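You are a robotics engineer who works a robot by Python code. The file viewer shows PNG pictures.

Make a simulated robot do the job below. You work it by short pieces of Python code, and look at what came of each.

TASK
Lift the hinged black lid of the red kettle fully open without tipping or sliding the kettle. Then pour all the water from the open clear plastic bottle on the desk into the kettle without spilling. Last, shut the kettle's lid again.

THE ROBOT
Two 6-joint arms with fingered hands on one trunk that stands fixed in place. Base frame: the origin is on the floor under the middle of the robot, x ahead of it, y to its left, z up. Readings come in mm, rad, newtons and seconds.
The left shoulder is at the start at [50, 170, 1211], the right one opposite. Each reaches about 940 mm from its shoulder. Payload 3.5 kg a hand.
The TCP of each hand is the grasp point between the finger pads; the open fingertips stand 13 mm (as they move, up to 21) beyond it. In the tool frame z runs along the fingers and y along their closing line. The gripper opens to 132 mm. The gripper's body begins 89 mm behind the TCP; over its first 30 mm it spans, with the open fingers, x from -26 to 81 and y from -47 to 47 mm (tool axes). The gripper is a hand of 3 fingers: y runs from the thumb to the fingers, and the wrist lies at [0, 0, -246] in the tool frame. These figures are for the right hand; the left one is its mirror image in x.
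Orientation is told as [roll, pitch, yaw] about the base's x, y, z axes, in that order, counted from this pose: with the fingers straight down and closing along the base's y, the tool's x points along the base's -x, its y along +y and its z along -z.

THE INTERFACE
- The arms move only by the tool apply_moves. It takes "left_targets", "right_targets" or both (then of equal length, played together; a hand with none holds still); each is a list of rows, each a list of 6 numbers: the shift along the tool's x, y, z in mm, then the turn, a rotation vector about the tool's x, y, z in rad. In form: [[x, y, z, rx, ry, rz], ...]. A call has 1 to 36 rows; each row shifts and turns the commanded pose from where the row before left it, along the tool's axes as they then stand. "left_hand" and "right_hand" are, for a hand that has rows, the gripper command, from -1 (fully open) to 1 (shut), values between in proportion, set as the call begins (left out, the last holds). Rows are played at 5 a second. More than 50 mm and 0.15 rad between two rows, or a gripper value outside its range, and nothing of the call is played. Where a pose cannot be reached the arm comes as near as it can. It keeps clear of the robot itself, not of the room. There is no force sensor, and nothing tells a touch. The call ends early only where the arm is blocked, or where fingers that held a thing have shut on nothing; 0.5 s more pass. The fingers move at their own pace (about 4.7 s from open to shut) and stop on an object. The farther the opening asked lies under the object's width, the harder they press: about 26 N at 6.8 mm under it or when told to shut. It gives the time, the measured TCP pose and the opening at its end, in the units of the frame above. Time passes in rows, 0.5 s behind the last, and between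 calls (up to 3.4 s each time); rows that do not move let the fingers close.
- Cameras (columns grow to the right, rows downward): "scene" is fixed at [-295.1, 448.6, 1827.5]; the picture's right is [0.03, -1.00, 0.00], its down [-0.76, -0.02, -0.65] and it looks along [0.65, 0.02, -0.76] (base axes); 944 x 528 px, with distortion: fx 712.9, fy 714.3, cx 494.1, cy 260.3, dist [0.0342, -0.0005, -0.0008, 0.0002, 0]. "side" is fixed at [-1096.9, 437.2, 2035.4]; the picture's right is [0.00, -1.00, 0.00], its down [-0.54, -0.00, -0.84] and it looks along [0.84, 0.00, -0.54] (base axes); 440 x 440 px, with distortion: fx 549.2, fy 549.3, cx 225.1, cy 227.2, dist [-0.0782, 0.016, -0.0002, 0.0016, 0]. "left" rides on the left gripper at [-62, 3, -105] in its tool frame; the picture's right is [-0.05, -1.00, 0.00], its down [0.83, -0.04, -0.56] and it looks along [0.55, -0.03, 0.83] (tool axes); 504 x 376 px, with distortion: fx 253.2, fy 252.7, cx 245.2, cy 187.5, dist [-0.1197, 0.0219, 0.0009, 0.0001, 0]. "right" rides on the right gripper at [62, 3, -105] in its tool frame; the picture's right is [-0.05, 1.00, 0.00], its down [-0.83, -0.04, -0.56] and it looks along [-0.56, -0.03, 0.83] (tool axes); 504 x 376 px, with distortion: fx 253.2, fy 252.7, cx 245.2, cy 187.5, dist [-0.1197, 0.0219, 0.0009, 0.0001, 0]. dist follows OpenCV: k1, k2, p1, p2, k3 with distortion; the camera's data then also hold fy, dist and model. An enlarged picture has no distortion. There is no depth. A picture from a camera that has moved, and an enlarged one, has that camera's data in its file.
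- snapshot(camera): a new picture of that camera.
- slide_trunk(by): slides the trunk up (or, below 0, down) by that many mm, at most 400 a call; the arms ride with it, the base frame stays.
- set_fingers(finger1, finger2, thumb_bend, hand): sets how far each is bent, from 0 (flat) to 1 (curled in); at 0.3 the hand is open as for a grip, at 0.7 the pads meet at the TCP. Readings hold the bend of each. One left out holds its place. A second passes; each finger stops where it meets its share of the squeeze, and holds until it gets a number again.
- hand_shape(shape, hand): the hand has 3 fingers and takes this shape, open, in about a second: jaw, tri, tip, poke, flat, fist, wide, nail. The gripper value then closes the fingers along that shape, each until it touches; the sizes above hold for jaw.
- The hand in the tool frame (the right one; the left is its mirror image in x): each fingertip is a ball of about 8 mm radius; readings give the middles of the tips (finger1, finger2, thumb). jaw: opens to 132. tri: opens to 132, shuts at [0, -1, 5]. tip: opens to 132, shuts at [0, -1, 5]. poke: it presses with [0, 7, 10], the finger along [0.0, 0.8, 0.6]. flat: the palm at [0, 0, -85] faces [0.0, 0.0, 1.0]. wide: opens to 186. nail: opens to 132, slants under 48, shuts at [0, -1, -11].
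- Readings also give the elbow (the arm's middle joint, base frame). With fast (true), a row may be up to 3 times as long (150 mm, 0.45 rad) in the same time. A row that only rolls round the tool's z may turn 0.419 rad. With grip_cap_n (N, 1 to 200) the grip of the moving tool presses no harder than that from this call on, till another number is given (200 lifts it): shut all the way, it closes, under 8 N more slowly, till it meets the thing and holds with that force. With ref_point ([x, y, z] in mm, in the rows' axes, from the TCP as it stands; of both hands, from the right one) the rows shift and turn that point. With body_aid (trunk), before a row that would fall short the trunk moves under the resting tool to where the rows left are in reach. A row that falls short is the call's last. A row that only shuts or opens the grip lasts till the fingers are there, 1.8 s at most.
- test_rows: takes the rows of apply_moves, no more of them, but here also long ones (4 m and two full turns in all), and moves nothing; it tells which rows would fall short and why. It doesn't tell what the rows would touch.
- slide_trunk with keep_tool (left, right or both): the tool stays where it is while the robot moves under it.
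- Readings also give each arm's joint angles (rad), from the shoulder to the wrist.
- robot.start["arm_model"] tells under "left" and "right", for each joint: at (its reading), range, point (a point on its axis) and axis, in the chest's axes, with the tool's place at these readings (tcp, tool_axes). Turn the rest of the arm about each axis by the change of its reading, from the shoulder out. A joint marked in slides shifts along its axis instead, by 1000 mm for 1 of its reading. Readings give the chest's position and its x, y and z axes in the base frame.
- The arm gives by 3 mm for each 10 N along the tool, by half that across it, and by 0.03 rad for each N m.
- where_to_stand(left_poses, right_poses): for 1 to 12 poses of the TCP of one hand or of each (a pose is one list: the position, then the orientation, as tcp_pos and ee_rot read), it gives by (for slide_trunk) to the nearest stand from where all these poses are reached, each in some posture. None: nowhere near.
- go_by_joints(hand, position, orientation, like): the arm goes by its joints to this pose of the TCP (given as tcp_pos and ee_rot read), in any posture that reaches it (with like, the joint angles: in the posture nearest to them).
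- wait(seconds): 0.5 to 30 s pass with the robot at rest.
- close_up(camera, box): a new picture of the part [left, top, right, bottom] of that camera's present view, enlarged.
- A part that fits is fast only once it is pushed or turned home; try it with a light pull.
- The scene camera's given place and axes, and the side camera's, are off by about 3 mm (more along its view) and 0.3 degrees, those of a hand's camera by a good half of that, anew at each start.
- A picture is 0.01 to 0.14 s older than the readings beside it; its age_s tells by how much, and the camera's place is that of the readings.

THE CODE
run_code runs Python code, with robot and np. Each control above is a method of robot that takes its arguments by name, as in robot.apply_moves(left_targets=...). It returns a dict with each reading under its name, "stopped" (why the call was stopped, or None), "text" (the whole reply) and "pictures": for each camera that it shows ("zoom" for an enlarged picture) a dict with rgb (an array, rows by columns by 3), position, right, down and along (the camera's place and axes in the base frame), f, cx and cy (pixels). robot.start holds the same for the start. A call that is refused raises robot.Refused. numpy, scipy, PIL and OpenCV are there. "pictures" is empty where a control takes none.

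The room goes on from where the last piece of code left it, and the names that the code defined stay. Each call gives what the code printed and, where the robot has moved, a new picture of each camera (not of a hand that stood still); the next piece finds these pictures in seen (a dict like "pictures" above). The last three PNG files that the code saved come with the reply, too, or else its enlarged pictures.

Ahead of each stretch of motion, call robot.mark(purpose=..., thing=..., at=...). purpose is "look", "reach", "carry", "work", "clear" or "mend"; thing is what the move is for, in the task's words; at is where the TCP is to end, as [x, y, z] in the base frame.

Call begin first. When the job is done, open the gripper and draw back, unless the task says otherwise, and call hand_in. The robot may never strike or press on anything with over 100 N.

Request:
begin()

```text
The code runs in /workdir/runs/start0.
time: 0.0
left_tcp_pos: [380.6, 574.3, 1207.3]
left_ee_rot: [0.0, 0.0, 0.0]
left_width: 131.9
left_shape: jaw
left_bend: [0.3, 0.3, 0.3]
left_fingertips: [[-11.7, 73.5, 5.2], [11.6, 74.0, 4.9], [-0.1, -75.5, 3.7]]
left_joint angles: [0.883, 2.007, 0.0, 0.155, 0.0, -2.007, 0.688]
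left_elbow: [321.9, 503.8, 1411.2]
right_tcp_pos: [533.7, 6.7, 1207.2]
right_ee_rot: [0.001, -0.002, -0.002]
right_width: 131.9
right_shape: jaw
right_bend: [0.3, 0.3, 0.3]
right_fingertips: [[12.3, 73.9, 6.0], [-11.5, 74.2, 5.2], [-0.4, -74.9, 4.3]]
right_joint angles: [-0.347, 2.012, 0.0, 0.148, 0.0, -2.011, -1.222]
right_elbow: [447.9, -29.3, 1410.5]
trunk travel left (down, up): [-696.0, 14.0]
chest position: [-0.4, 0.5, 1210.6]
chest axes: [[1.0, 0.0, 0.0001], [0.0, 1.0, -0.0007], [-0.0001, 0.0007, 1.0]]
at 0 s; pictures: scene, right, left, side
```

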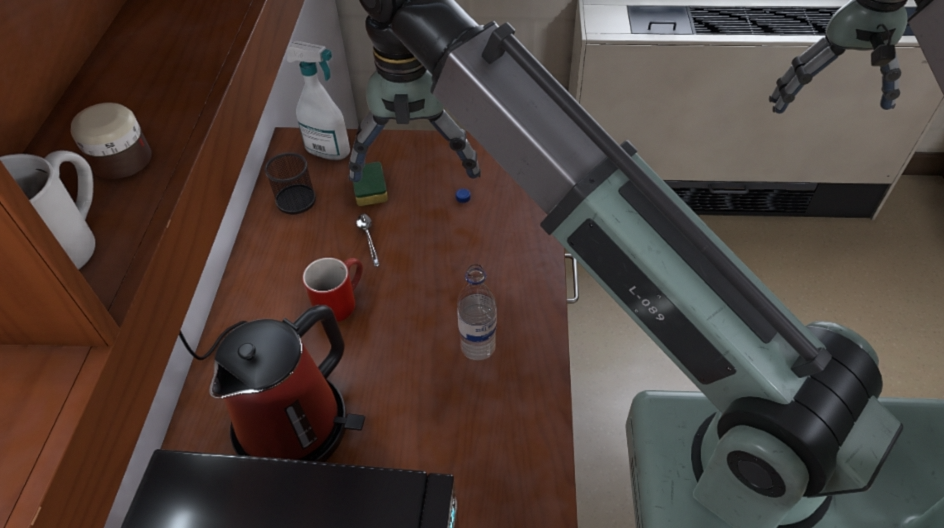

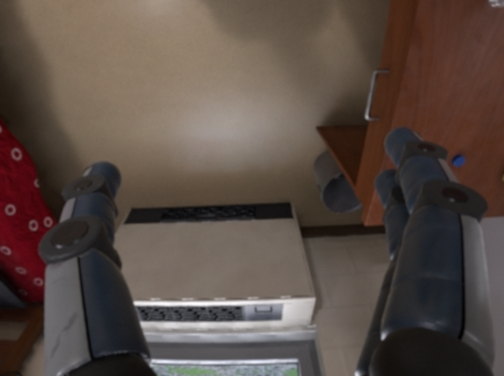

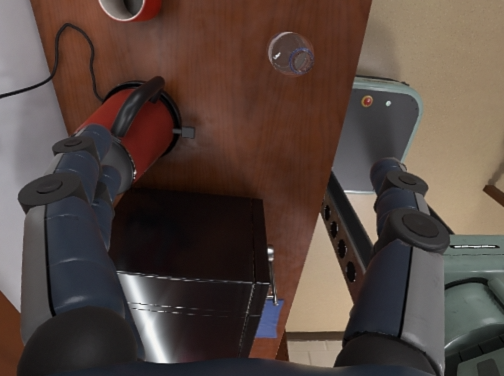

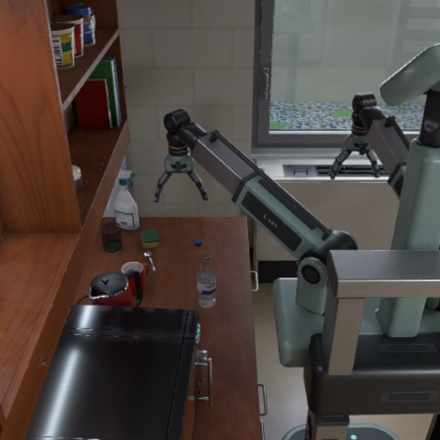

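```python
import json
s=robot.start
print(s.keys())
print(json.dumps(s['arm_model'],default=str))
for k,p in s['pictures'].items():
    print(k,{a:(b if a!='rgb' else b.shape) for a,b in p.items()})
z1=robot.close_up(camera='scene',box=[190,280,390,480])
z2=robot.close_up(camera='scene',box=[420,250,540,370])
z3=robot.close_up(camera='side',box=[75,245,165,335])
print({a:(b if a!='rgb' else b.shape) for a,b in z1['pictures']['zoom'].items()})
```

```text
dict_keys(['stopped', 'text', 'time', 'left_tcp_pos', 'left_ee_rot', 'left_width', 'left_shape', 'left_bend', 'left_fingertips', 'left_joint angles', 'left_elbow', 'right_tcp_pos', 'right_ee_rot', 'right_width', 'right_shape', 'right_bend', 'right_fingertips', 'right_joint angles', 'right_elbow', 'trunk travel left (down, up)', 'chest position', 'chest axes', 'pictures', 'arm_model'])
{"left": {"at": [0.88383, 2.00765, 0.00017, 0.15586, 0.0, -2.00765, 0.68696], "range": [[-1.8675, 1.8675], [0.66323, 2.40855], [0.0, 0.0], [0.0, 0.27925], [-2.86234, 2.86234], [-2.00713, 2.00713], [-3.00197, 3.00197]], "point": [[50.1, 169.3, -129.2], [50.1, 169.2, 0.8], [222.5, 379.3, 127.9], [323.5, 502.4, 202.3], [323.5, 502.4, 202.3], [381.0, 572.4, 244.6], [381.0, 572.4, 179.6]], "axis": [[0.0001, -0.0007, 1.0], [0.7732, -0.6342, -0.0005], [0.0, 0.0, 0.0], [0.5747, 0.7003, 0.4235], [-0.5747, -0.7003, -0.4235], [0.7732, -0.6342, -0.0005], [0.0001, -0.0007, 1.0]], "slides": [false, false, false, true, false, false, false], "tcp": [380.9, 572.6, -1.7], "tool_axes": [[-1.0, 0.0, 0.0001], [0.0, 1.0, 0.0007], [-0.0001, 0.0007, -1.0]]}, "right": {"at": [-0.34767, 2.01271, 0.0, 0.14835, 0.00017, -2.0101, -1.2226], "range": [[-1.8675, 1.8675], [0.66323, 2.40855], [0.0, 0.0], [0.0, 0.27925], [-2.86234, 2.86234], [-2.00713, 2.00713], [-3.00197,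 3.00197]], "point": [[50.1, -170.7, -129.4], [50.1, -170.8, 0.6], [305.0, -78.5, 128.9], [448.1, -26.7, 201.0], [448.1, -26.7, 201.0], [533.1, 4.1, 243.7], [533.2, 4.2, 178.7]], "axis": [[-0.0001, 0.0007, -1.0], [0.3408, -0.9401, -0.0007], [0.0, 0.0, 0.0], [0.8499, 0.3078, 0.4278], [0.8499, 0.3078, 0.4278], [0.3408, -0.9401, -0.0008], [0.0024, 0.0017, -1.0]], "slides": [false, false, false, true, false, false, false], "tcp": [533.7, 4.5, -2.6], "tool_axes": [[-1.0, 0.0004, -0.0024], [0.0004, 1.0, 0.0017], [0.0024, 0.0017, -1.0]]}}
scene {'position': array([-295.1,  448.6, 1827.5]), 'right': array([ 0.0312, -0.9995,  0.    ]), 'down': array([-0.7634, -0.0238, -0.6455]), 'along': array([ 0.6452,  0.0202, -0.7638]), 'f': 712.9, 'cx': 494.1, 'cy': 260.3, 'fy': 714.3, 'dist': array([ 0.0342, -0.0005, -0.0008,  0.0002,  0.    ]), 'model': 'radial', 'age_s': 0.099, 'rgb': (528, 944, 3)}
right {'position': array([ 471.2,    9.3, 1310.3]), 'right': array([5.130e-02, 9.987e-01, 3.000e-04]), 'down': array([ 0.8294, -0.0427,  0.5569]), 'along': array([ 0.5563, -0.0283, -0.8306]), 'f': 253.2, 'cx': 245.2, 'cy': 187.5, 'fy': 252.7, 'dist': array([-1.197e-01,  2.190e-02,  9.000e-04,  1.000e-04,  0.000e+00]), 'model': 'radial', 'age_s': 0.021, 'rgb': (376, 504, 3)}
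left {'position': array([ 441.6,  577.6, 1313.4]), 'right': array([ 5.090e-02, -9.987e-01,  7.000e-04]), 'down': array([-0.8303, -0.0419,  0.5557]), 'along': array([-0.5549, -0.0289, -0.8314]), 'f': 253.2, 'cx': 245.2, 'cy': 187.5, 'fy': 252.7, 'dist': array([-1.197e-01,  2.190e-02,  9.000e-04,  1.000e-04,  0.000e+00]), 'model': 'radial', 'age_s': 0.029, 'rgb': (376, 504, 3)}
side {'position': array([-1096.9,   437.2,  2035.4]), 'right': array([ 0.0027, -1.    ,  0.    ]), 'down': array([-0.5372, -0.0015, -0.8435]), 'along': array([ 0.8435,  0.0023, -0.5372]), 'f': 549.2, 'cx': 225.1, 'cy': 227.2, 'fy': 549.3, 'dist': array([-0.0782,  0.016 , -0.0002,  0.0016,  0.    ]), 'model': 'radial', 'age_s': 0.079, 'rgb': (440, 440, 3)}
{'position': array([-295.1,  448.6, 1827.5]), 'right': array([ 0.0312, -0.9995,  0.    ]), 'down': array([-0.7634, -0.0238, -0.6455]), 'along': array([ 0.6452,  0.0202, -0.7638]), 'f': 1874.3, 'cx': 1005.8, 'cy': -51.8, 'age_s': 0.099, 'rgb': (523, 944, 3)}
at 0 s; pictures: 002_zoom.png, 003_zoom.png, 004_zoom.png
```

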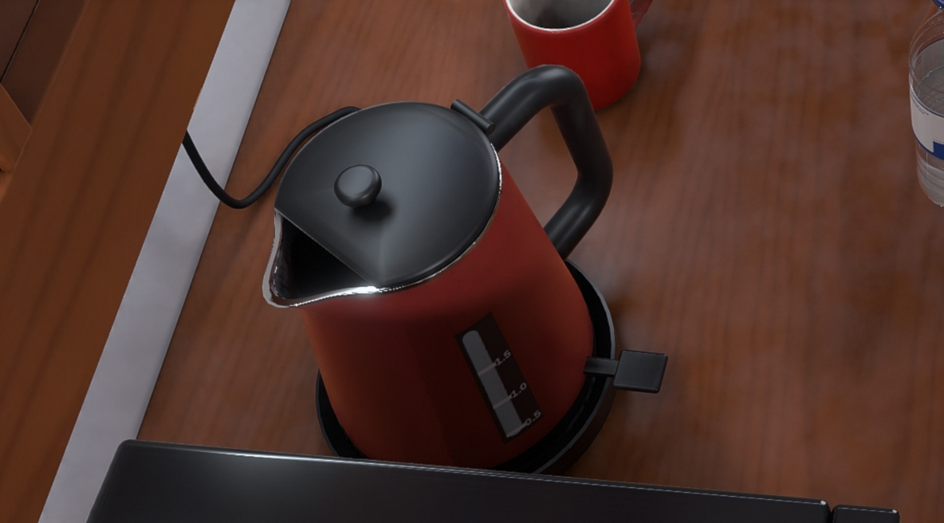

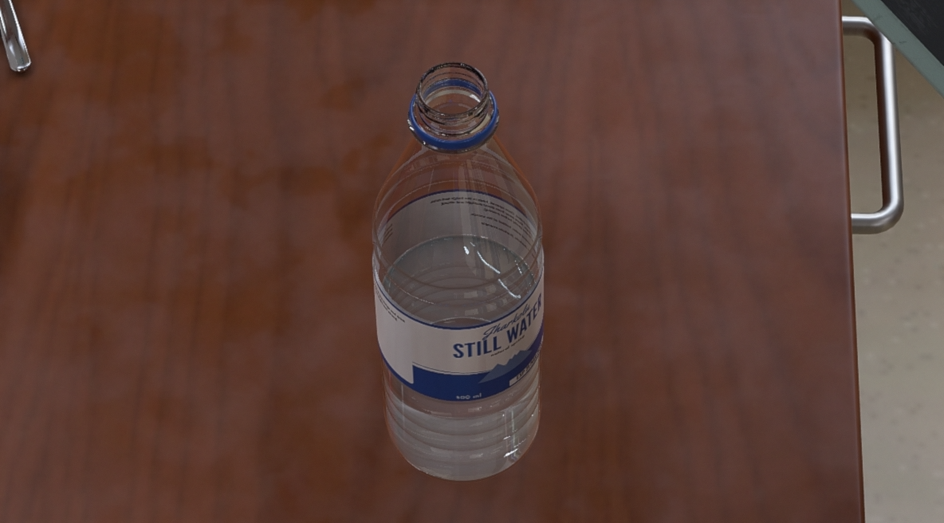

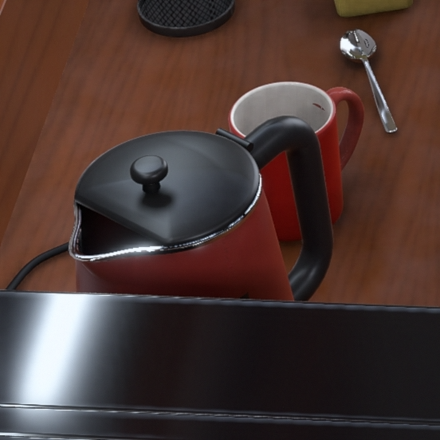

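```python
import cv2
from PIL import Image
Z1=z1['pictures']['zoom'];Z2=z2['pictures']['zoom'];Z3=z3['pictures']['zoom']
def ray(p,u,v):
    if 'dist' in p and p.get('dist') is not None:
        K=np.array([[p['f'],0,p['cx']],[0,p.get('fy',p['f']),p['cy']],[0,0,1]])
        x,y=cv2.undistortPoints(np.array([[[u,v]]],float),K,np.array(p['dist'],float))[0,0]
    else:
        x=(u-p['cx'])/p['f'];y=(v-p['cy'])/p['f']
    d=np.array(p['right'])*x+np.array(p['down'])*y+np.array(p['along'])
    return np.array(p['position'],float),d/np.linalg.norm(d)
def tri(*obs):
    A=np.zeros((3,3));b=np.zeros(3);R=[]
    for p,u,v in obs:
        o,d=ray(p,u,v);M=np.eye(3)-np.outer(d,d);A+=M;b+=M@o;R.append((o,M))
    X=np.linalg.solve(A,b)
    return X.round(1),[round(float(np.linalg.norm(M@(X-o))),1) for o,M in R]
def onz(p,u,v,z):
    o,d=ray(p,u,v);return (o+d*(z-o[2])/d[2]).round(1)
def proj(p,X):
    X=np.atleast_2d(np.array(X,float))-p['position']
    c=np.stack([X@p['right'],X@p['down'],X@p['along']],1)
    if 'dist' in p and p.get('dist') is not None:
        K=np.array([[p['f'],0,p['cx']],[0,p.get('fy',p['f']),p['cy']],[0,0,1]])
        return cv2.projectPoints(c,np.zeros(3),np.zeros(3),K,np.array(p['dist'],float))[0][:,0]
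    return np.stack([c[:,0]/c[:,2]*p['f']+p['cx'],c[:,1]/c[:,2]*p['f']+p['cy']],1)
def zoom(cam,box): return robot.close_up(camera=cam,box=box)['pictures']['zoom']
Z4=zoom('scene',[200,300,358,410])
Z5=zoom('side',[170,240,243,313])
Z6=zoom('left',[240,15,340,90])
```

```text
at 0 s; pictures: 005_zoom.png, 006_zoom.png, 007_zoom.png
```

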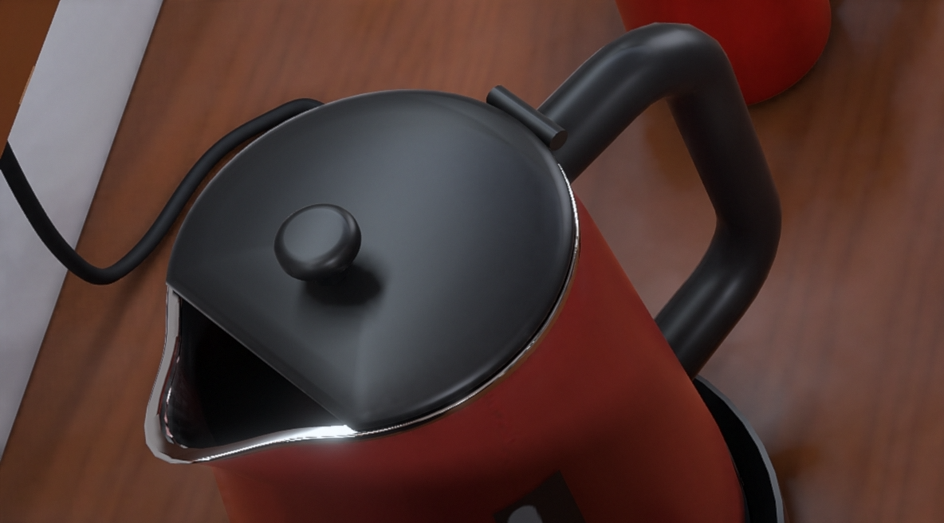

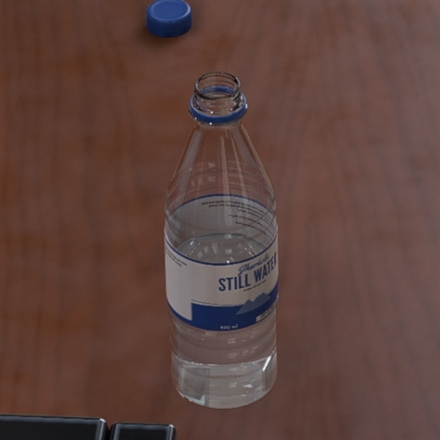

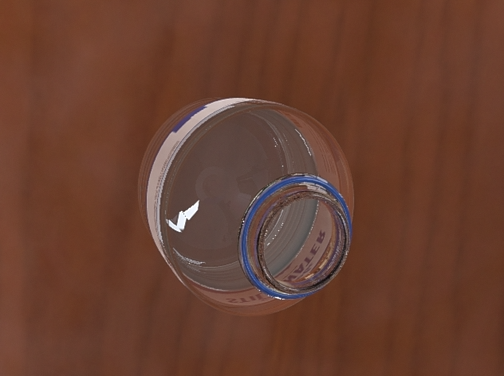

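```python
Z7=zoom('left',[50,60,230,195])
Z8=zoom('side',[0,100,300,400])
Z9=zoom('scene',[100,0,600,280])
```

```text
at 0 s; pictures: 008_zoom.png, 009_zoom.png, 010_zoom.png
```

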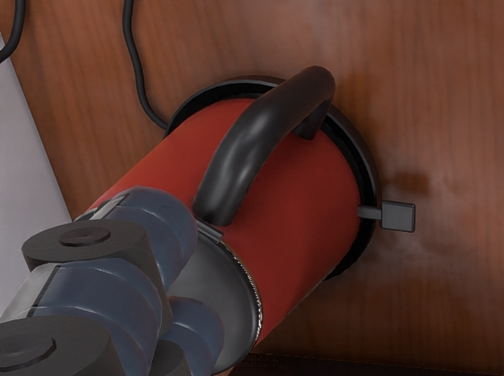

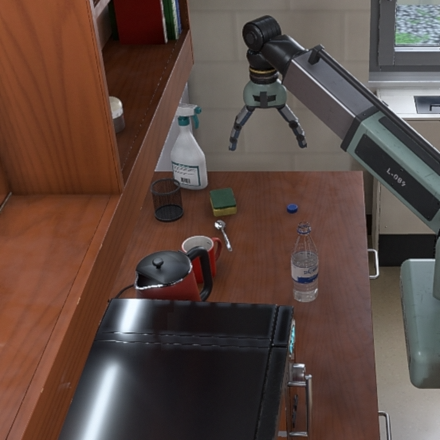

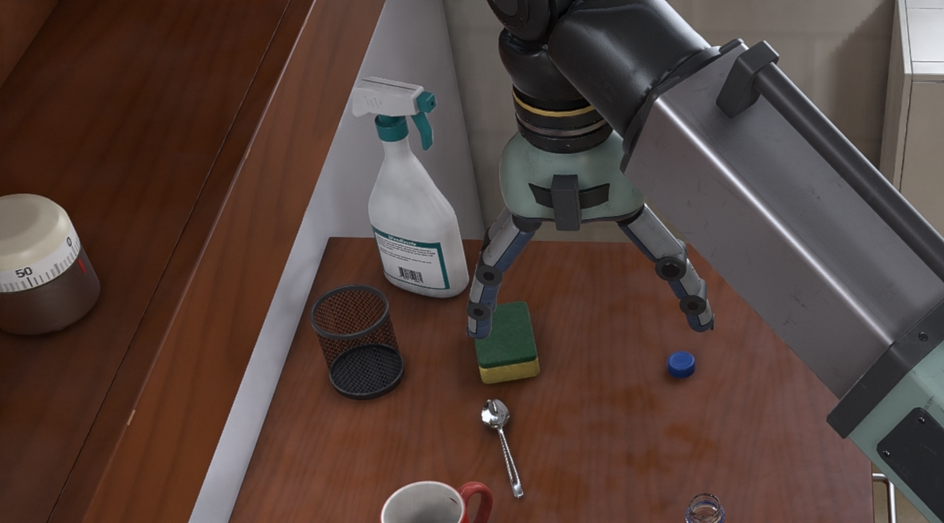

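```python
P0=s['pictures']
print('mouth',tri((Z2,453,89),(Z5,217.5,85),(Z6,304,243)))
print('mouth sc-side',tri((Z2,453,89),(Z5,217.5,85)))
print('ring',tri((Z2,453,116),(Z5,218,105),(Z6,295,236)))
print('knob top',tri((Z4,316,236),(Z3,148.5,165)))
print('hinge R end',tri((Z4,560,139),(Z3,251,145),(Z7,223,237)))
print('hinge R end',tri((Z4,560,139),(Z3,251,145)))
print('hinge L end',tri((Z4,493,93),(Z3,218,131)))
print('spout',tri((Z4,153,452),(Z3,72,256)))
print('switch',tri((Z1,641,369),(Z7,398.5,217)))
print('lid cornerL',tri((Z4,167,283),(Z3,75,201)))
print('lid cornerR',tri((Z4,357,431),(Z3,163,249)))
print('cap',tri((Z9,681,360),(Z5,169,11),(P0['right'],458,160)))
print('spoon end',tri((Z9,519,496),(Z3,393,131)))
print('desk corner',tri((P0['right'],364,225),(Z8,362,171)))
```

```text
mouth (array([406.6, 502.2, 970.9]), [3.1, 3.1, 0.1])
mouth sc-side (array([408.7, 502.4, 969.1]), [3.1, 3.1])
ring (array([406.6, 502.3, 956.7]), [2.8, 3.1, 0.3])
knob top (array([237.4, 809.3, 994.9]), [2.3, 2.3])
hinge R end (array([287.7, 753.5, 973.1]), [2.4, 2.5, 0.2])
hinge R end (array([289.5, 754.1, 971.3]), [2.4, 2.4])
hinge L end (array([307.6, 779.2, 969. ]), [2.4, 2.4])
spout (array([181.8, 850. , 966.1]), [2.5, 2.5])
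switch (array([234.7, 687.5, 798.5]), [1.8, 1.8])
lid cornerL (array([238.3, 861.2, 965.3]), [1.4, 1.4])
lid cornerR (array([191.8, 794.7, 963.5]), [2.9, 2.9])
cap (array([776.9, 550.6, 770.5]), [3.7, 3.6, 2.3])
spoon end (array([590.8, 708.3, 754.9]), [2.4, 2.4])
desk corner (array([1003.5,  346.4,  751.6]), [1.7, 1.7])
at 0 s; pictures: none, as the robot has not moved
```

```python
Za=zoom('scene',[140,380,480,528])
Zb=zoom('side',[60,250,210,400])
Zc=zoom('left',[100,170,300,320])
```

```text
at 0 s; pictures: 011_zoom.png, 012_zoom.png, 013_zoom.png
```

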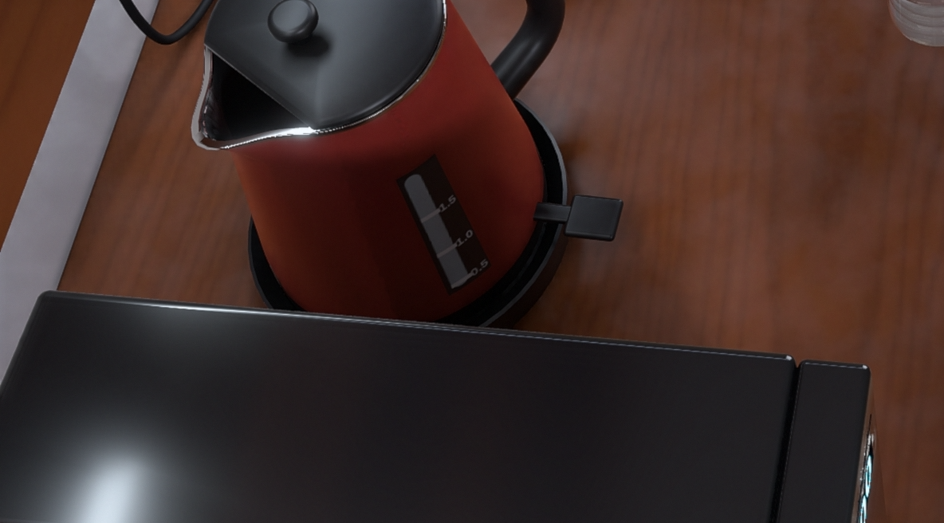

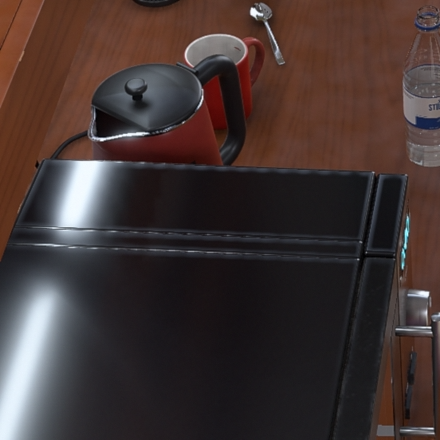

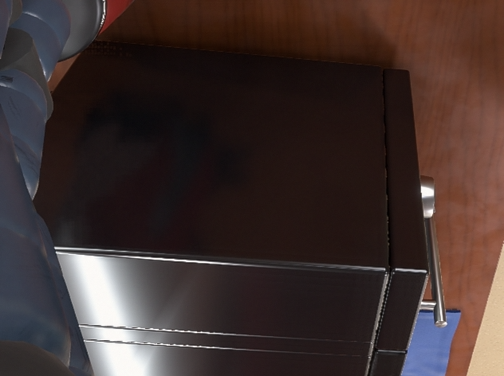

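```python
Zd=zoom('scene',[0,250,280,410])
Ze=zoom('side',[40,170,140,270])
Zf=zoom('side',[80,90,180,190])
```

```text
at 0 s; pictures: 014_zoom.png, 015_zoom.png, 016_zoom.png
```

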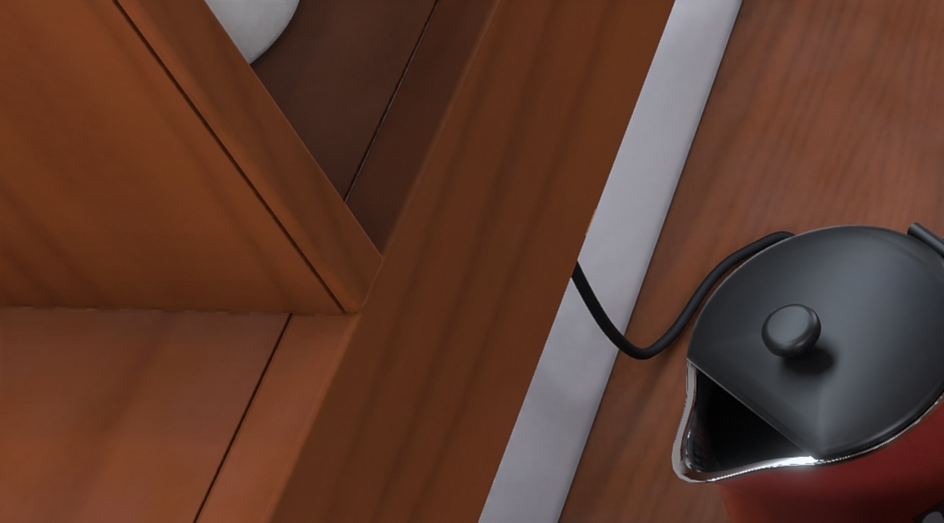

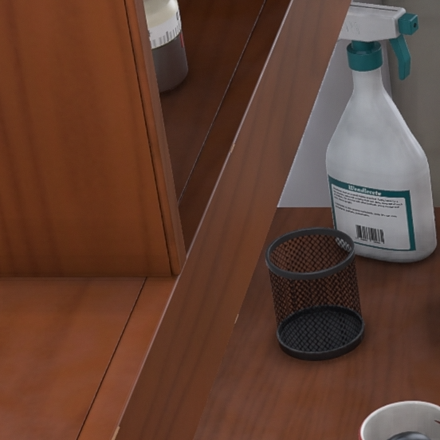

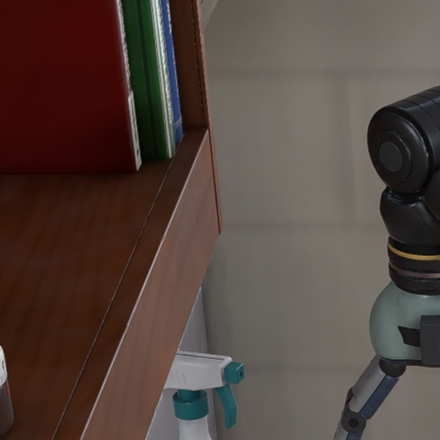

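```python
Zg=zoom('scene',[335,105,495,195])
Zh=zoom('side',[145,145,218,218])
Zi=zoom('right',[340,110,504,235])
```

```text
at 0 s; pictures: 017_zoom.png, 018_zoom.png, 019_zoom.png
```

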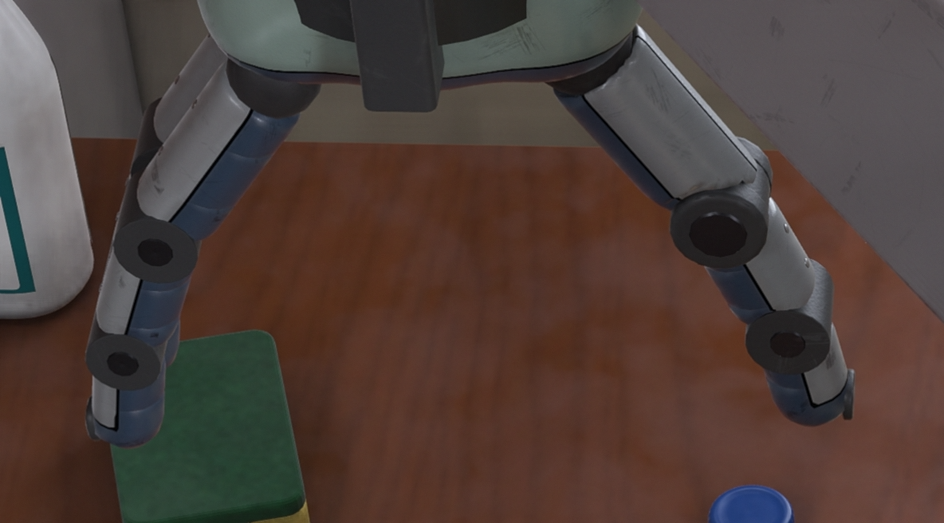

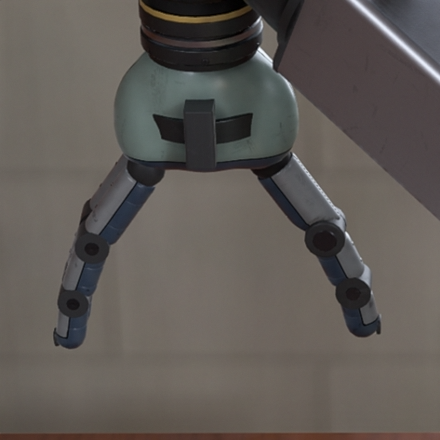

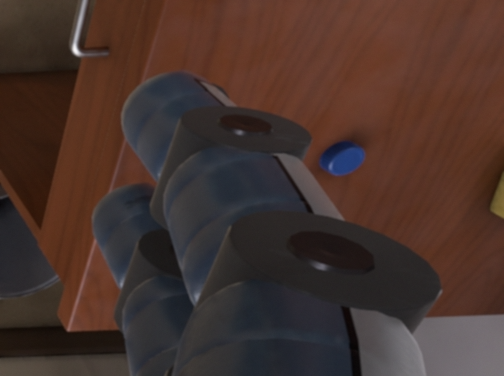

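```python
from scipy.optimize import least_squares
from scipy.spatial.transform import Rotation as Rot
R0=np.diag([-1.,1,-1])
def Rof(rpy): return Rot.from_euler('xyz',rpy).as_matrix()@R0
def rpyof(R): return Rot.from_matrix(R@R0.T).as_euler('xyz')
def camname(p):
    for k in P0:
        if np.linalg.norm(P0[k]['position']-p['position'])<3: return k
    return 'left'
pts={
'mouth':[(Z2,453,89),(Z5,217.5,85),(Z6,304,243)],
'ring':[(Z2,453,116),(Z5,218,105),(Z6,295,236)],
'knobc':[(Z4,318,243),(Z3,149,170)],
'hingeR':[(Z4,560,139),(Z3,251,145),(Z7,223,237)],
'hingeL':[(Z4,493,93),(Z3,218,131)],
'spout':[(Z4,153,452),(Z3,72,256)],
'switch':[(Z1,641,369),(Z7,398.5,217)],
'lidL':[(Z4,167,283),(Z3,75,201)],
'cap':[(Z9,681,360),(Z5,169,11),(Zi,345,161)],
'spoon':[(Z9,519,496),(Z3,393,131)],
'mwF':[(Za,868,367),(Zb,407,176),(Zc,425,271)],
'mwF2':[(Za,796,360),(Zb,376,173),(Zc,391,269)],
'mwB':[(Za,44,292),(Zb,43,160)],
'div':[(Zd,291,313),(Ze,147,277)],
'div2':[(Zd,360,313),(Ze,178,276)],
'j1':[(Zg,718,235),(Zh,325,241)],
'j2':[(Zg,788,344),(Zh,353,294)],
'j3':[(Zg,155,252),(Zh,92,249)],
'j4':[(Zg,122,363),(Zh,72.5,304)],
'thumb':[(Zg,812,393),(Zh,363,322)],
'f':[(Zg,128,415),(Zh,69.5,334)],
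'deskB':[(Z9,329,237),(Ze,279,207)],
}
del pts['deskB']
known={'thumb':np.array(s['left_tcp_pos'])+R0@np.array([0,-75,4]),'f':np.array(s['left_tcp_pos'])+R0@np.array([12,74,5])}
names=list(pts);cams=['scene','side','left','right']
def adj(p,d):
    q=dict(p);Rr=Rot.from_rotvec(d[3:]).as_matrix()
    q['position']=p['position']+d[:3]
    for a in('right','down','along'):q[a]=Rr@p[a]
    return q
def res(x):
    D=x[:24].reshape(4,6);X=x[24:].reshape(-1,3);r=[]
    for i,c in enumerate(cams):
        k=1 if i<2 else .55
        r+=list(D[i,:3]/(2.5*k))+list(D[i,3:]/(np.radians(.25)*k))
    for n,Xi in zip(names,X):
        for p,u,v in pts[n]:
            o,d=ray(adj(p,D[cams.index(camname(p))]),u,v)
            e=(Xi-o)-d*((Xi-o)@d);r+=list(e/.6)
        if n in known:r+=list((Xi-known[n])/1.5)
    return np.array(r)
x0=np.r_[np.zeros(24),np.concatenate([tri(*pts[n])[0] for n in names])]
sol=least_squares(res,x0,loss='soft_l1')
D=sol.x[:24].reshape(4,6);XX=dict(zip(names,sol.x[24:].reshape(-1,3)))
np.set_printoptions(precision=3,suppress=True,linewidth=150)
print(D[:,:3],np.degrees(D[:,3:]))
def A(p):
    c=camname(p)
    return adj(p,D[cams.index(c)])
for n in names: print(n,XX[n].round(1),tri(*[(A(p),u,v) for p,u,v in pts[n]])[1])
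print(known)
def ony(p,u,v,y):
    o,d=ray(p,u,v);return (o+d*(y-o[1])/d[1]).round(1)
ys=XX['div2'][1]
print('shelf bottom edge',ony(A(Zd),675,0,ys),ony(A(Zd),479,522,ys),ony(A(Zf),218,235,ys),ony(A(Zf),208,130,ys),ony(A(Ze),279,207,ys))
for z in(750,755,760):
    print(z,'wall',onz(A(Zd),742,0,z),onz(A(Zd),558,522,z),onz(A(Z9),329,237,z),'front',onz(A(Z2),841,0,z),onz(A(Z2),864,522,z),onz(A(P0['left']),372,0,z),onz(A(P0['left']),320,210,z),onz(A(Zi),68,330,z),'mw',onz(A(Zc),409,70,z))
```

```text
[[ 2.185  3.295 -0.431]
 [-0.356 -0.891  0.047]
 [-0.297 -0.183  0.987]
 [ 0.384 -0.247 -0.033]] [[ 0.017  0.01  -0.038]
 [ 0.072 -0.066 -0.136]
 [ 0.009  0.03   0.08 ]
 [-0.026 -0.034 -0.051]]
mouth [406.4 502.2 973.5] [0.2, 0.1, 0.1]
ring [406.4 502.2 959.3] [0.5, 0.4, 0.2]
knobc [234.2 807.3 998. ] [0.0, 0.0]
hingeR [287.6 752.6 976.4] [0.5, 0.5, 0.6]
hingeL [303.3 776.8 976.7] [0.1, 0.1]
spout [179.4 847.7 972.8] [0.5, 0.5]
switch [234.8 688.3 801.9] [0.2, 0.2]
lidL [235.  858.5 972.6] [0.5, 0.5]
cap [779.2 550.6 772.5] [0.4, 0.3, 0.1]
spoon [583.6 706.1 764.7] [0.2, 0.2]
mwF [  48.4  510.8 1036. ] [1.1, 0.9, 1.8]
mwF2 [  50.7  539.9 1037.2] [0.4, 0.2, 0.5]
mwB [  71.5  862.1 1036. ] [0.0, 0.0]
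div [  50.1  819.6 1289.8] [0.4, 0.4]
div2 [  51.1  801.6 1289.4] [0.1, 0.1]
j1 [ 371.9  517.2 1254. ] [0.0, 0.0]
j2 [ 373.1  503.6 1222.8] [0.2, 0.2]
j3 [ 361.8  633.4 1255. ] [0.1, 0.1]
j4 [ 362.6  645.3 1223. ] [0.0, 0.0]
thumb [ 379.9  499.2 1202.6] [0.1, 0.1]
f [ 368.7  648.5 1202.1] [0.4, 0.4]
{'thumb': array([ 380.6,  499.3, 1203.3]), 'f': array([ 368.6,  648.3, 1202.3])}
shelf bottom edge [ 249.1  801.6 1191.9] [  40.9  801.6 1191. ] [ 820.8  801.6 1194.6] [ 824.4  801.6 1289.4] [ 294.5  801.6 1187.8]
750 wall [ 627.5 1004.1  750. ] [ 273.5 1003.6  750. ] [1006.9 1003.9  750. ] front [647.8 340.  750. ] [370.4 340.  750. ] [510.2 337.3 750. ] [ -2.7 337.6 750. ] [1005.  349.  750.] mw [ 28.1 506.9 750. ]
755 wall [ 623.2 1001.5  755. ] [ 270.9 1001.1  755. ] [1000.9 1001.3  755. ] front [643.4 340.6 755. ] [367.3 340.5 755. ] [509.6 339.4 755. ] [  1.3 339.8 755. ] [1000.2  346.   755. ] mw [ 31.8 507.5 755. ]
760 wall [618.9 998.9 760. ] [268.3 998.5 760. ] [994.9 998.8 760. ] front [639.1 341.1 760. ] [364.3 341.1 760. ] [509.  341.5 760. ] [  5.2 341.9 760. ] [995.5 343.  760. ] mw [ 35.5 508.1 760. ]
at 0 s; pictures: none, as the robot has not moved
```

```python
def fitcirc(P):
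    P=np.array(P)[:,:2];M=np.c_[2*P,np.ones(len(P))];c=np.linalg.lstsq(M,(P**2).sum(1),rcond=None)[0]
    r=np.sqrt(c[2]+c[0]**2+c[1]**2);return c[:2],r,(np.linalg.norm(P-c[:2],axis=1)-r).std()
l4=[(167,283),(180,228),(215,175),(270,129),(330,102),(410,90),(470,98),(555,165),(574,225),(562,290),(520,354),(450,405),(380,428)]
l3=[(75,200),(84,172),(110,149),(150,134),(190,130),(250,158),(259,185),(247,212),(215,233),(175,246)]
for z in(969,971,973,975):
    print(z,fitcirc([onz(A(Z4),*q,z) for q in l4]),fitcirc([onz(A(Z3),*q,z) for q in l3]))
print('handle top',tri((A(Z4),680,55),(A(Z3),290,133)),'handle low',tri((A(Z4),748,235),(A(Z3),318,250)))
print('mug rim',tri((A(P0['scene']),325,274),(A(Z3),283,113)))
Zj=zoom('side',[90,250,163,323])
B0=np.array([406.4,502.2,760.])
prof=[(0,27),(8,32),(60,32.5),(125,32.5),(140,31.5),(155,27.5),(170,22),(185,15.5),(193,13),(213.5,12.5)]
def draw(p,curves,name,sc=1):
    im=cv2.resize(np.ascontiguousarray(p['rgb']),None,fx=sc,fy=sc,interpolation=cv2.INTER_CUBIC)
    for c in curves:
        for q in proj(p,c):
            if np.all(np.abs(q)<5000): cv2.circle(im,(int(round((q[0]+.5)*sc-.5)),int(round((q[1]+.5)*sc-.5))),1,(0,255,0),-1)
    Image.fromarray(im).save(name)
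t=np.linspace(0,2*np.pi,40,endpoint=False)
def circ(c,r,e1=(1,0,0),e2=(0,1,0)): return np.array(c)+r*(np.outer(np.cos(t),e1)+np.outer(np.sin(t),e2))
cs=[circ(B0+[0,0,h],r) for h,r in prof]
draw(A(Z5),cs,'o1.png',2);draw(A(Z2),cs,'o2.png',1)
Image.fromarray(cv2.resize(Zj['rgb'][130:330,0:250],None,fx=4,fy=4,interpolation=cv2.INTER_CUBIC)).save('o3.png')
```

```text
969 (array([248.701, 803.052]), np.float64(60.19884825035424), np.float64(0.6933809864397549)) (array([253.171, 802.486]), np.float64(60.17999149720654), np.float64(1.2222496440601267))
971 (array([247.43 , 802.236]), np.float64(60.05700117609697), np.float64(0.6895917302539063)) (array([250.656, 801.788]), np.float64(60.05961074173224), np.float64(1.2170313148086616))
973 (array([246.149, 801.429]), np.float64(59.91107854025887), np.float64(0.6910819563825061)) (array([248.142, 801.113]), np.float64(59.939384939171354), np.float64(1.225105076405653))
975 (array([244.901, 800.614]), np.float64(59.77906251046487), np.float64(0.6855696194544272)) (array([245.62 , 800.439]), np.float64(59.83334963740697), np.float64(1.2194932544339894))
handle top (array([344.3, 735.6, 942.9]), [2.6, 2.6]) handle low (array([338.6, 726.5, 845.8]), [0.1, 0.1])
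mug rim (array([487.8, 772.2, 854.4]), [0.8, 0.8])
at 0 s; pictures: o1.png, o2.png, o3.png
```

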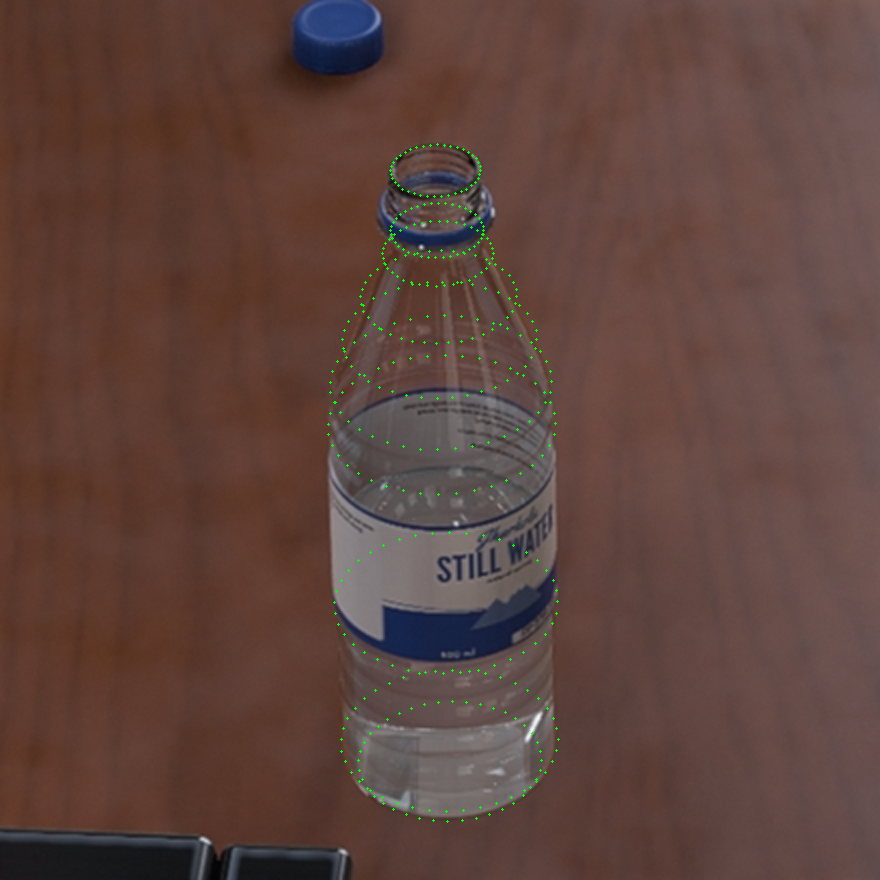

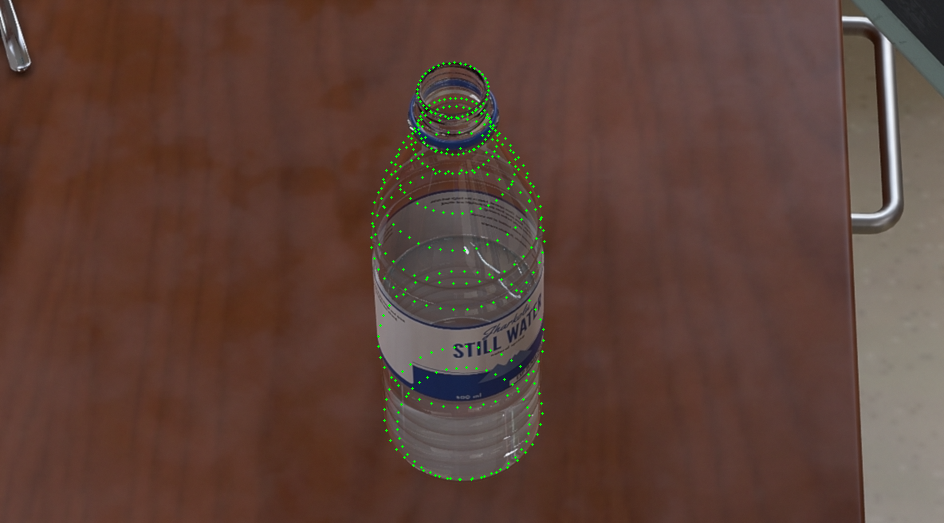

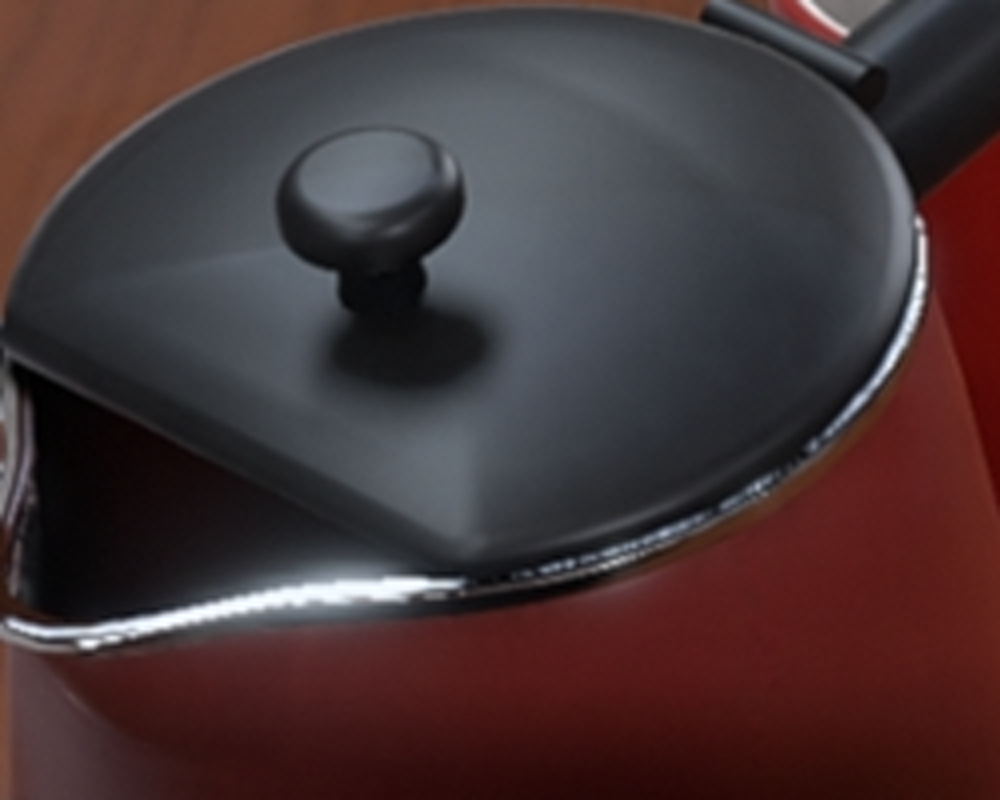

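```python
AM=s['arm_model']['left']
qat=np.array(AM['at']);QR=np.array(AM['range']);JP=np.array(AM['point']);JA=np.array(AM['axis'])
chest=np.array(s['chest position'])+[0,1.2,-1.5]
def fk(q,dz=0):
    p=np.array(AM['tcp'],float);R=np.array(AM['tool_axes']).T.copy()
    for i in(6,5,4,3,1,0):
        d=q[i]-qat[i];ax=JA[i]/np.linalg.norm(JA[i])
        if i==3:p=p+ax*d*1000
        else:
            Rr=Rot.from_rotvec(ax*d).as_matrix();p=JP[i]+Rr@(p-JP[i]);R=Rr@R
    return p+chest+[0,0,dz],R
def ik(p,R,q0,dz=0):
    idx=[0,1,3,4,5,6]
    def f(x):
        q=np.zeros(7);q[idx]=x;pp,RR=fk(q,dz)
        return np.r_[(pp-p)/300,Rot.from_matrix(RR@R.T).as_rotvec()]
    r=least_squares(f,np.array(q0)[idx],method='lm');q=np.zeros(7);q[idx]=r.x;return q
ez=np.array([0,0,1.])
def rot(ax,deg): return Rot.from_rotvec(np.array(ax)/np.linalg.norm(ax)*np.radians(deg)).as_matrix()
H=np.array([295.5,764.9,976.5]);KN=np.array([234.2,807.6,998.]);KC=np.array([245.8,800.6,970.])
u=np.array([-.817,.577,0]);u/=np.linalg.norm(u);a=np.cross(u,ez)
def Rphi(phi,side=0):
    z=np.sin(np.radians(phi))*u-np.cos(np.radians(phi))*ez
    R=np.c_[np.cross(a,z),a,z]
    return R@rot([1,0,0],-side)
def seg(p,q,r,n): return [np.r_[np.array(p)+(np.array(q)-np.array(p))*k,r] for k in np.linspace(0,1,n)]
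def handsph(w,fingers=True):
    S={}
    yt=w/2+8.5;ym=max(0.45*yt+25,yt*0.8)
    if fingers:
        S['fing']=sum([seg([x,sg*32,-88],[x,sg*ym,-47],11,5)+seg([x,sg*ym,-47],[x,sg*(yt+2),-15],10,4)+seg([x,sg*(yt+2),-15],[x,sg*yt,5],8,4) for x,sg in((12,1),(-12,1),(0,-1))],[])
    S['body']=seg([0,-20,-108],[0,20,-108],30,3)+seg([0,-15,-120],[0,15,-120],30,3)
    S['cam']=seg([-25,3,-105],[-66,3,-105],18,4)
    S['wrist']=seg([0,0,-140],[0,0,-215],34,6)+[np.r_[0,0,-246,50]]
    return {k:np.array(v) for k,v in S.items()}
def dbox(P,lo,hi):
    d=np.maximum(np.array(lo)-P,P-np.array(hi));return np.linalg.norm(np.maximum(d,0),axis=1)+np.minimum(d.max(1),0)
def dcyl(P,c,r,z0,z1):
    d=np.c_[np.linalg.norm(P[:,:2]-np.array(c)[:2],axis=1)-r,np.maximum(z0-P[:,2],P[:,2]-z1)]
    return np.linalg.norm(np.maximum(d,0),axis=1)+np.minimum(d.max(1),0)
def dcap(P,p,q,r):
    p=np.array(p,float);q=np.array(q,float);k=np.clip((P-p)@(q-p)/((q-p)@(q-p)),0,1);return np.linalg.norm(P-p-np.outer(k,q-p),axis=1)-r
def dlid(P,th):
    Q=(P-H)@rot(a,th)+H
    return np.maximum(dcyl(Q,KC,60,967,981),(Q-KC)@u-45)
def obst(P,th=None,bottle=True):
    O={'shelf':dbox(P,[-900,801.6,1190],[830,1000,2000]),'wall':999-P[:,1],'desk':dbox(P,[-900,341,0],[996,1000,760]),
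       'mw':dbox((P-[48.4,510.8,0])@rot(ez,-3.8),[-480,-45*0,760],[0,352,1036]),
       'kettle':np.minimum(dcyl(P,KC,61+np.clip(970-P[:,2],0,200)*.09,760,972),dcap(P,KC,KC+u*72,12)),
       'handle':np.minimum(dcap(P,KC-u*60-ez*15,KC-u*112-ez*15,15),dcap(P,KC-u*116-ez*20,KC-u*120-ez*130,15)),
       'mug':dcyl(P,[488,765],52,760,856)}
    if th is not None:O['lid']=dlid(P,th)
    if bottle:O['bottle']=np.minimum(dcyl(P,B0,32,760,925),dcyl(P,B0,17,760,974))
    return O
def clear(p,R,w,th=None,bottle=True,dz=0,extra=None,skip=()):
    S={k:np.c_[v[:,:3]@R.T+p,v[:,3]] for k,v in handsph(w).items()}
    W=p-246*R[:,2];Sh=chest+JP[1]+[0,0,dz];d=(Sh-W)/np.linalg.norm(Sh-W)
    S['arm']=np.array(seg(W,W+d*90,45,4)+seg(W+d*120,Sh,62,14))
    if extra is not None:S['held']=extra
    out=[]
    for k,v in S.items():
        for o,dd in obst(v[:,:3],th,bottle).items():
            if (k,o) not in skip: out.append((round(float((dd-v[:,3]).min())),k,o))
    return sorted(out)[:3]
def lidpt(P,th): return H+rot(a,th)@(P-H)
q=np.array(s['left_joint angles'])
for th,phi in[(0,30),(20,38),(50,50),(80,63),(105,75)]:
    R=Rphi(phi);p=lidpt(KN,th)-4*R[:,2];q=ik(p,R,q)
    print(th,phi,p.round(),q,clear(p,R,22,th,skip=[('fing','lid')]))
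def Rside(az,down=0,camdown=True):
    z=np.array([np.cos(np.radians(az)),np.sin(np.radians(az)),0]);x=ez if camdown else -ez
    R=np.c_[x,np.cross(z,x),z]
    return rot(np.cross(ez,z),down)@R
for az in(100,110,120,130,140):
  for dn in(0,15):
    R=Rside(az,dn);p=B0+[0,0,110]+20*R[:,2];qq=ik(p,R,q)
    print(az,dn,qq,clear(p,R,110,105,bottle=True))
```

```text
0 30 [ 236.  806. 1001.] [ 1.101  1.578  0.     0.213 -0.518 -1.505 -0.13 ] [(8, 'fing', 'kettle'), (16, 'wrist', 'shelf'), (21, 'arm', 'shelf')]
20 38 [ 246.  799. 1025.] [ 1.036  1.586  0.     0.209 -0.661 -1.533 -0.073] [(28, 'fing', 'kettle'), (36, 'wrist', 'shelf'), (45, 'arm', 'shelf')]
50 50 [ 272.  781. 1050.] [ 0.927  1.568  0.     0.207 -0.872 -1.592  0.021] [(58, 'body', 'shelf'), (58, 'fing', 'kettle'), (62, 'wrist', 'shelf')]
80 63 [ 305.  758. 1056.] [ 0.814  1.503  0.     0.214 -1.088 -1.666  0.125] [(64, 'fing', 'kettle'), (67, 'fing', 'handle'), (89, 'body', 'shelf')]
105 75 [ 331.  739. 1044.] [ 0.736  1.413  0.     0.23  -1.273 -1.739  0.212] [(55, 'fing', 'handle'), (66, 'fing', 'kettle'), (84, 'body', 'lid')]
100 0 [ 0.267  0.879  0.     0.113 -1.629 -1.5    0.694] [(17, 'fing', 'bottle'), (26, 'body', 'bottle'), (26, 'cam', 'desk')]
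100 15 [ 0.285  0.971  0.     0.078 -1.412 -1.334  0.566] [(15, 'fing', 'bottle'), (23, 'body', 'bottle'), (39, 'cam', 'bottle')]
110 0 [ 0.266  0.924  0.     0.144 -1.52  -1.637  0.649] [(17, 'fing', 'bottle'), (26, 'body', 'bottle'), (26, 'cam', 'desk')]
110 15 [ 0.283  1.011  0.     0.11  -1.313 -1.487  0.557] [(15, 'fing', 'bottle'), (23, 'body', 'bottle'), (39, 'cam', 'bottle')]
120 0 [ 0.28   0.963  0.     0.176 -1.429 -1.77   0.622] [(17, 'fing', 'bottle'), (26, 'body', 'bottle'), (26, 'cam', 'desk')]
120 15 [ 0.295  1.047  0.     0.143 -1.23  -1.63   0.564] [(15, 'fing', 'bottle'), (23, 'body', 'bottle'), (39, 'cam', 'bottle')]
130 0 [ 0.304  0.997  0.     0.207 -1.348 -1.899  0.61 ] [(17, 'fing', 'bottle'), (26, 'body', 'bottle'), (26, 'cam', 'desk')]
130 15 [ 0.318  1.078  0.     0.174 -1.153 -1.765  0.585] [(15, 'fing', 'bottle'), (23, 'body', 'bottle'), (39, 'cam', 'bottle')]
140 0 [ 0.337  1.026  0.     0.237 -1.272 -2.023  0.613] [(17, 'fing', 'bottle'), (26, 'body', 'bottle'), (26, 'cam', 'desk')]
140 15 [ 0.349  1.104  0.     0.205 -1.078 -1.891  0.619] [(15, 'fing', 'bottle'), (23, 'body', 'bottle'), (39, 'cam', 'bottle')]
at 0 s; pictures: none, as the robot has not moved
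```

```python
from scipy.spatial.transform import Slerp
cmd=[np.array(s['left_tcp_pos'],float),Rof(s['left_ee_rot'])]
last=s
def rows_of(poses,start=None):
    p,R=start or cmd;rows=[]
    for pp,RR in poses:
        rows.append([float(x) for x in np.r_[R.T@(pp-p),Rot.from_matrix(R.T@RR).as_rotvec()]]);p,R=pp,RR
    return rows
def gv(w): return float(np.clip(1-2*w/132,-1,1))
def meas(r=None):
    r=r or last;return np.array(r['left_tcp_pos'],float),Rof(r['left_ee_rot'])
def report(r):
    p,R=meas(r)
    print('t',r['time'],'stopped',r['stopped'],'tcp',p,'err',(p-cmd[0]).round(1),'rot err deg',np.degrees(Rot.from_matrix(R@cmd[1].T).as_rotvec()).round(2),'w',r['left_width'],'tips',r['left_fingertips'],'bend',r['left_bend'],'q',r['left_joint angles'],'chest',r['chest position'])
def go(poses,**kw):
    global last
    r=robot.apply_moves(left_targets=rows_of(poses),**kw)
    cmd[0],cmd[1]=poses[-1][0].copy(),poses[-1][1].copy();last=r;report(r);return r
def ease(n,k=.3):
    x=(np.arange(n)+.5)/n;v=np.sin(np.clip(np.minimum(x,1-x)/k,0,1)*np.pi/2);return np.cumsum(v)/v.sum()
def bez(C,x):
    C=[np.array(c,float) for c in C]
    while len(C)>1:C=[(1-x)*c+x*d for c,d in zip(C,C[1:])]
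    return C[0]
def rmix(Ra,Rb,x): return Ra@Rot.from_rotvec(Rot.from_matrix(Ra.T@Rb).as_rotvec()*x).as_matrix()
def check(poses,ws,every=1,**kw):
    q=np.array(last['left_joint angles']);dz=last['chest position'][2]-1210.6
    ws=np.broadcast_to(ws,len(poses))
    for i,((p,R),w) in enumerate(zip(poses,ws)):
        q=ik(p,R,q,dz);bad=np.any((q<QR[:,0]-1e-6)|(q>QR[:,1]+1e-6))
        if i%every==0 or bad or i==len(poses)-1:print(i,p.round(),q.round(2),'LIMIT' if bad else '',clear(p,R,w,dz=dz,**kw))
Rg=Rphi(33);ppre=KN-45*Rg[:,2]
path=[(bez([cmd[0],cmd[0]+[-25,60,-60],ppre-60*Rg[:,2],ppre],x),rmix(cmd[1],Rg,x)) for x in ease(14)]
check(path,np.linspace(125,56,14),th=0)
print(robot.test_rows(left_targets=rows_of(path))['text'])
ok=min(clear(p,R,w,0)[0][0] for (p,R),w in zip(path,np.linspace(132,70,14)));print(ok)
if ok>20:
    robot.mark(purpose='reach',thing="the kettle's hinged black lid",at=[float(x) for x in KN.round()])
    r=robot.hand_shape(shape='tip',hand='left');print(r['left_fingertips'])
    go(path,left_hand=gv(54))
```

```text
0 [ 379.  577. 1204.] [ 0.89  2.    0.    0.16 -0.01 -2.    0.67]  [(141, 'fing', 'shelf'), (175, 'body', 'shelf'), (175, 'wrist', 'shelf')]
1 [ 375.  587. 1196.] [ 0.89  1.98  0.    0.16 -0.04 -2.    0.63]  [(134, 'fing', 'shelf'), (166, 'body', 'shelf'), (168, 'wrist', 'shelf')]
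2 [ 368.  603. 1182.] [ 0.9   1.95  0.    0.16 -0.08 -1.98  0.55]  [(120, 'fing', 'shelf'), (151, 'body', 'shelf'), (155, 'wrist', 'shelf')]
3 [ 357.  625. 1166.] [ 0.92  1.92  0.    0.17 -0.14 -1.95  0.47]  [(101, 'fing', 'shelf'), (132, 'body', 'shelf'), (138, 'wrist', 'shelf')]
4 [ 345.  649. 1150.] [ 0.94  1.88  0.    0.18 -0.19 -1.92  0.38]  [(82, 'fing', 'shelf'), (110, 'body', 'shelf'), (120, 'wrist', 'shelf')]
5 [ 332.  674. 1134.] [ 0.96  1.84  0.    0.19 -0.25 -1.88  0.29]  [(66, 'fing', 'shelf'), (88, 'body', 'shelf'), (101, 'wrist', 'shelf')]
6 [ 318.  699. 1118.] [ 0.98  1.81  0.    0.19 -0.3  -1.83  0.21]  [(50, 'fing', 'shelf'), (67, 'body', 'shelf'), (84, 'wrist', 'shelf')]
7 [ 304.  723. 1102.] [ 1.    1.77  0.    0.2  -0.35 -1.79  0.14]  [(40, 'fing', 'shelf'), (47, 'body', 'shelf'), (66, 'wrist', 'shelf')]
8 [ 291.  745. 1087.] [ 1.02  1.74  0.    0.21 -0.4  -1.74  0.07]  [(29, 'body', 'shelf'), (32, 'fing', 'shelf'), (49, 'wrist', 'shelf')]
9 [ 279.  764. 1072.] [ 1.03  1.7   0.    0.21 -0.45 -1.69  0.01]  [(18, 'body', 'shelf'), (30, 'fing', 'shelf'), (35, 'wrist', 'shelf')]
10 [ 268.  779. 1057.] [ 1.04  1.67  0.    0.21 -0.5  -1.64 -0.04]  [(19, 'body', 'shelf'), (25, 'wrist', 'shelf'), (40, 'fing', 'shelf')]
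11 [ 260.  788. 1046.] [ 1.05  1.64  0.    0.21 -0.54 -1.6  -0.08]  [(24, 'body', 'shelf'), (25, 'wrist', 'shelf'), (39, 'arm', 'shelf')]
12 [ 256.  792. 1038.] [ 1.05  1.63  0.    0.21 -0.56 -1.57 -0.1 ]  [(27, 'wrist', 'shelf'), (31, 'body', 'shelf'), (39, 'fing', 'lid')]
13 [ 254.  793. 1036.] [ 1.05  1.62  0.    0.21 -0.57 -1.56 -0.11]  [(28, 'wrist', 'shelf'), (33, 'body', 'shelf'), (36, 'fing', 'lid')]
every row is in reach
left fingertips at the last pose, as now bent (base frame): [[303.0, 849.0, 1026.0], [287.0, 860.0, 1039.0], [210.0, 733.0, 1033.0]]
18
at 0 s; pictures: scene, side
```

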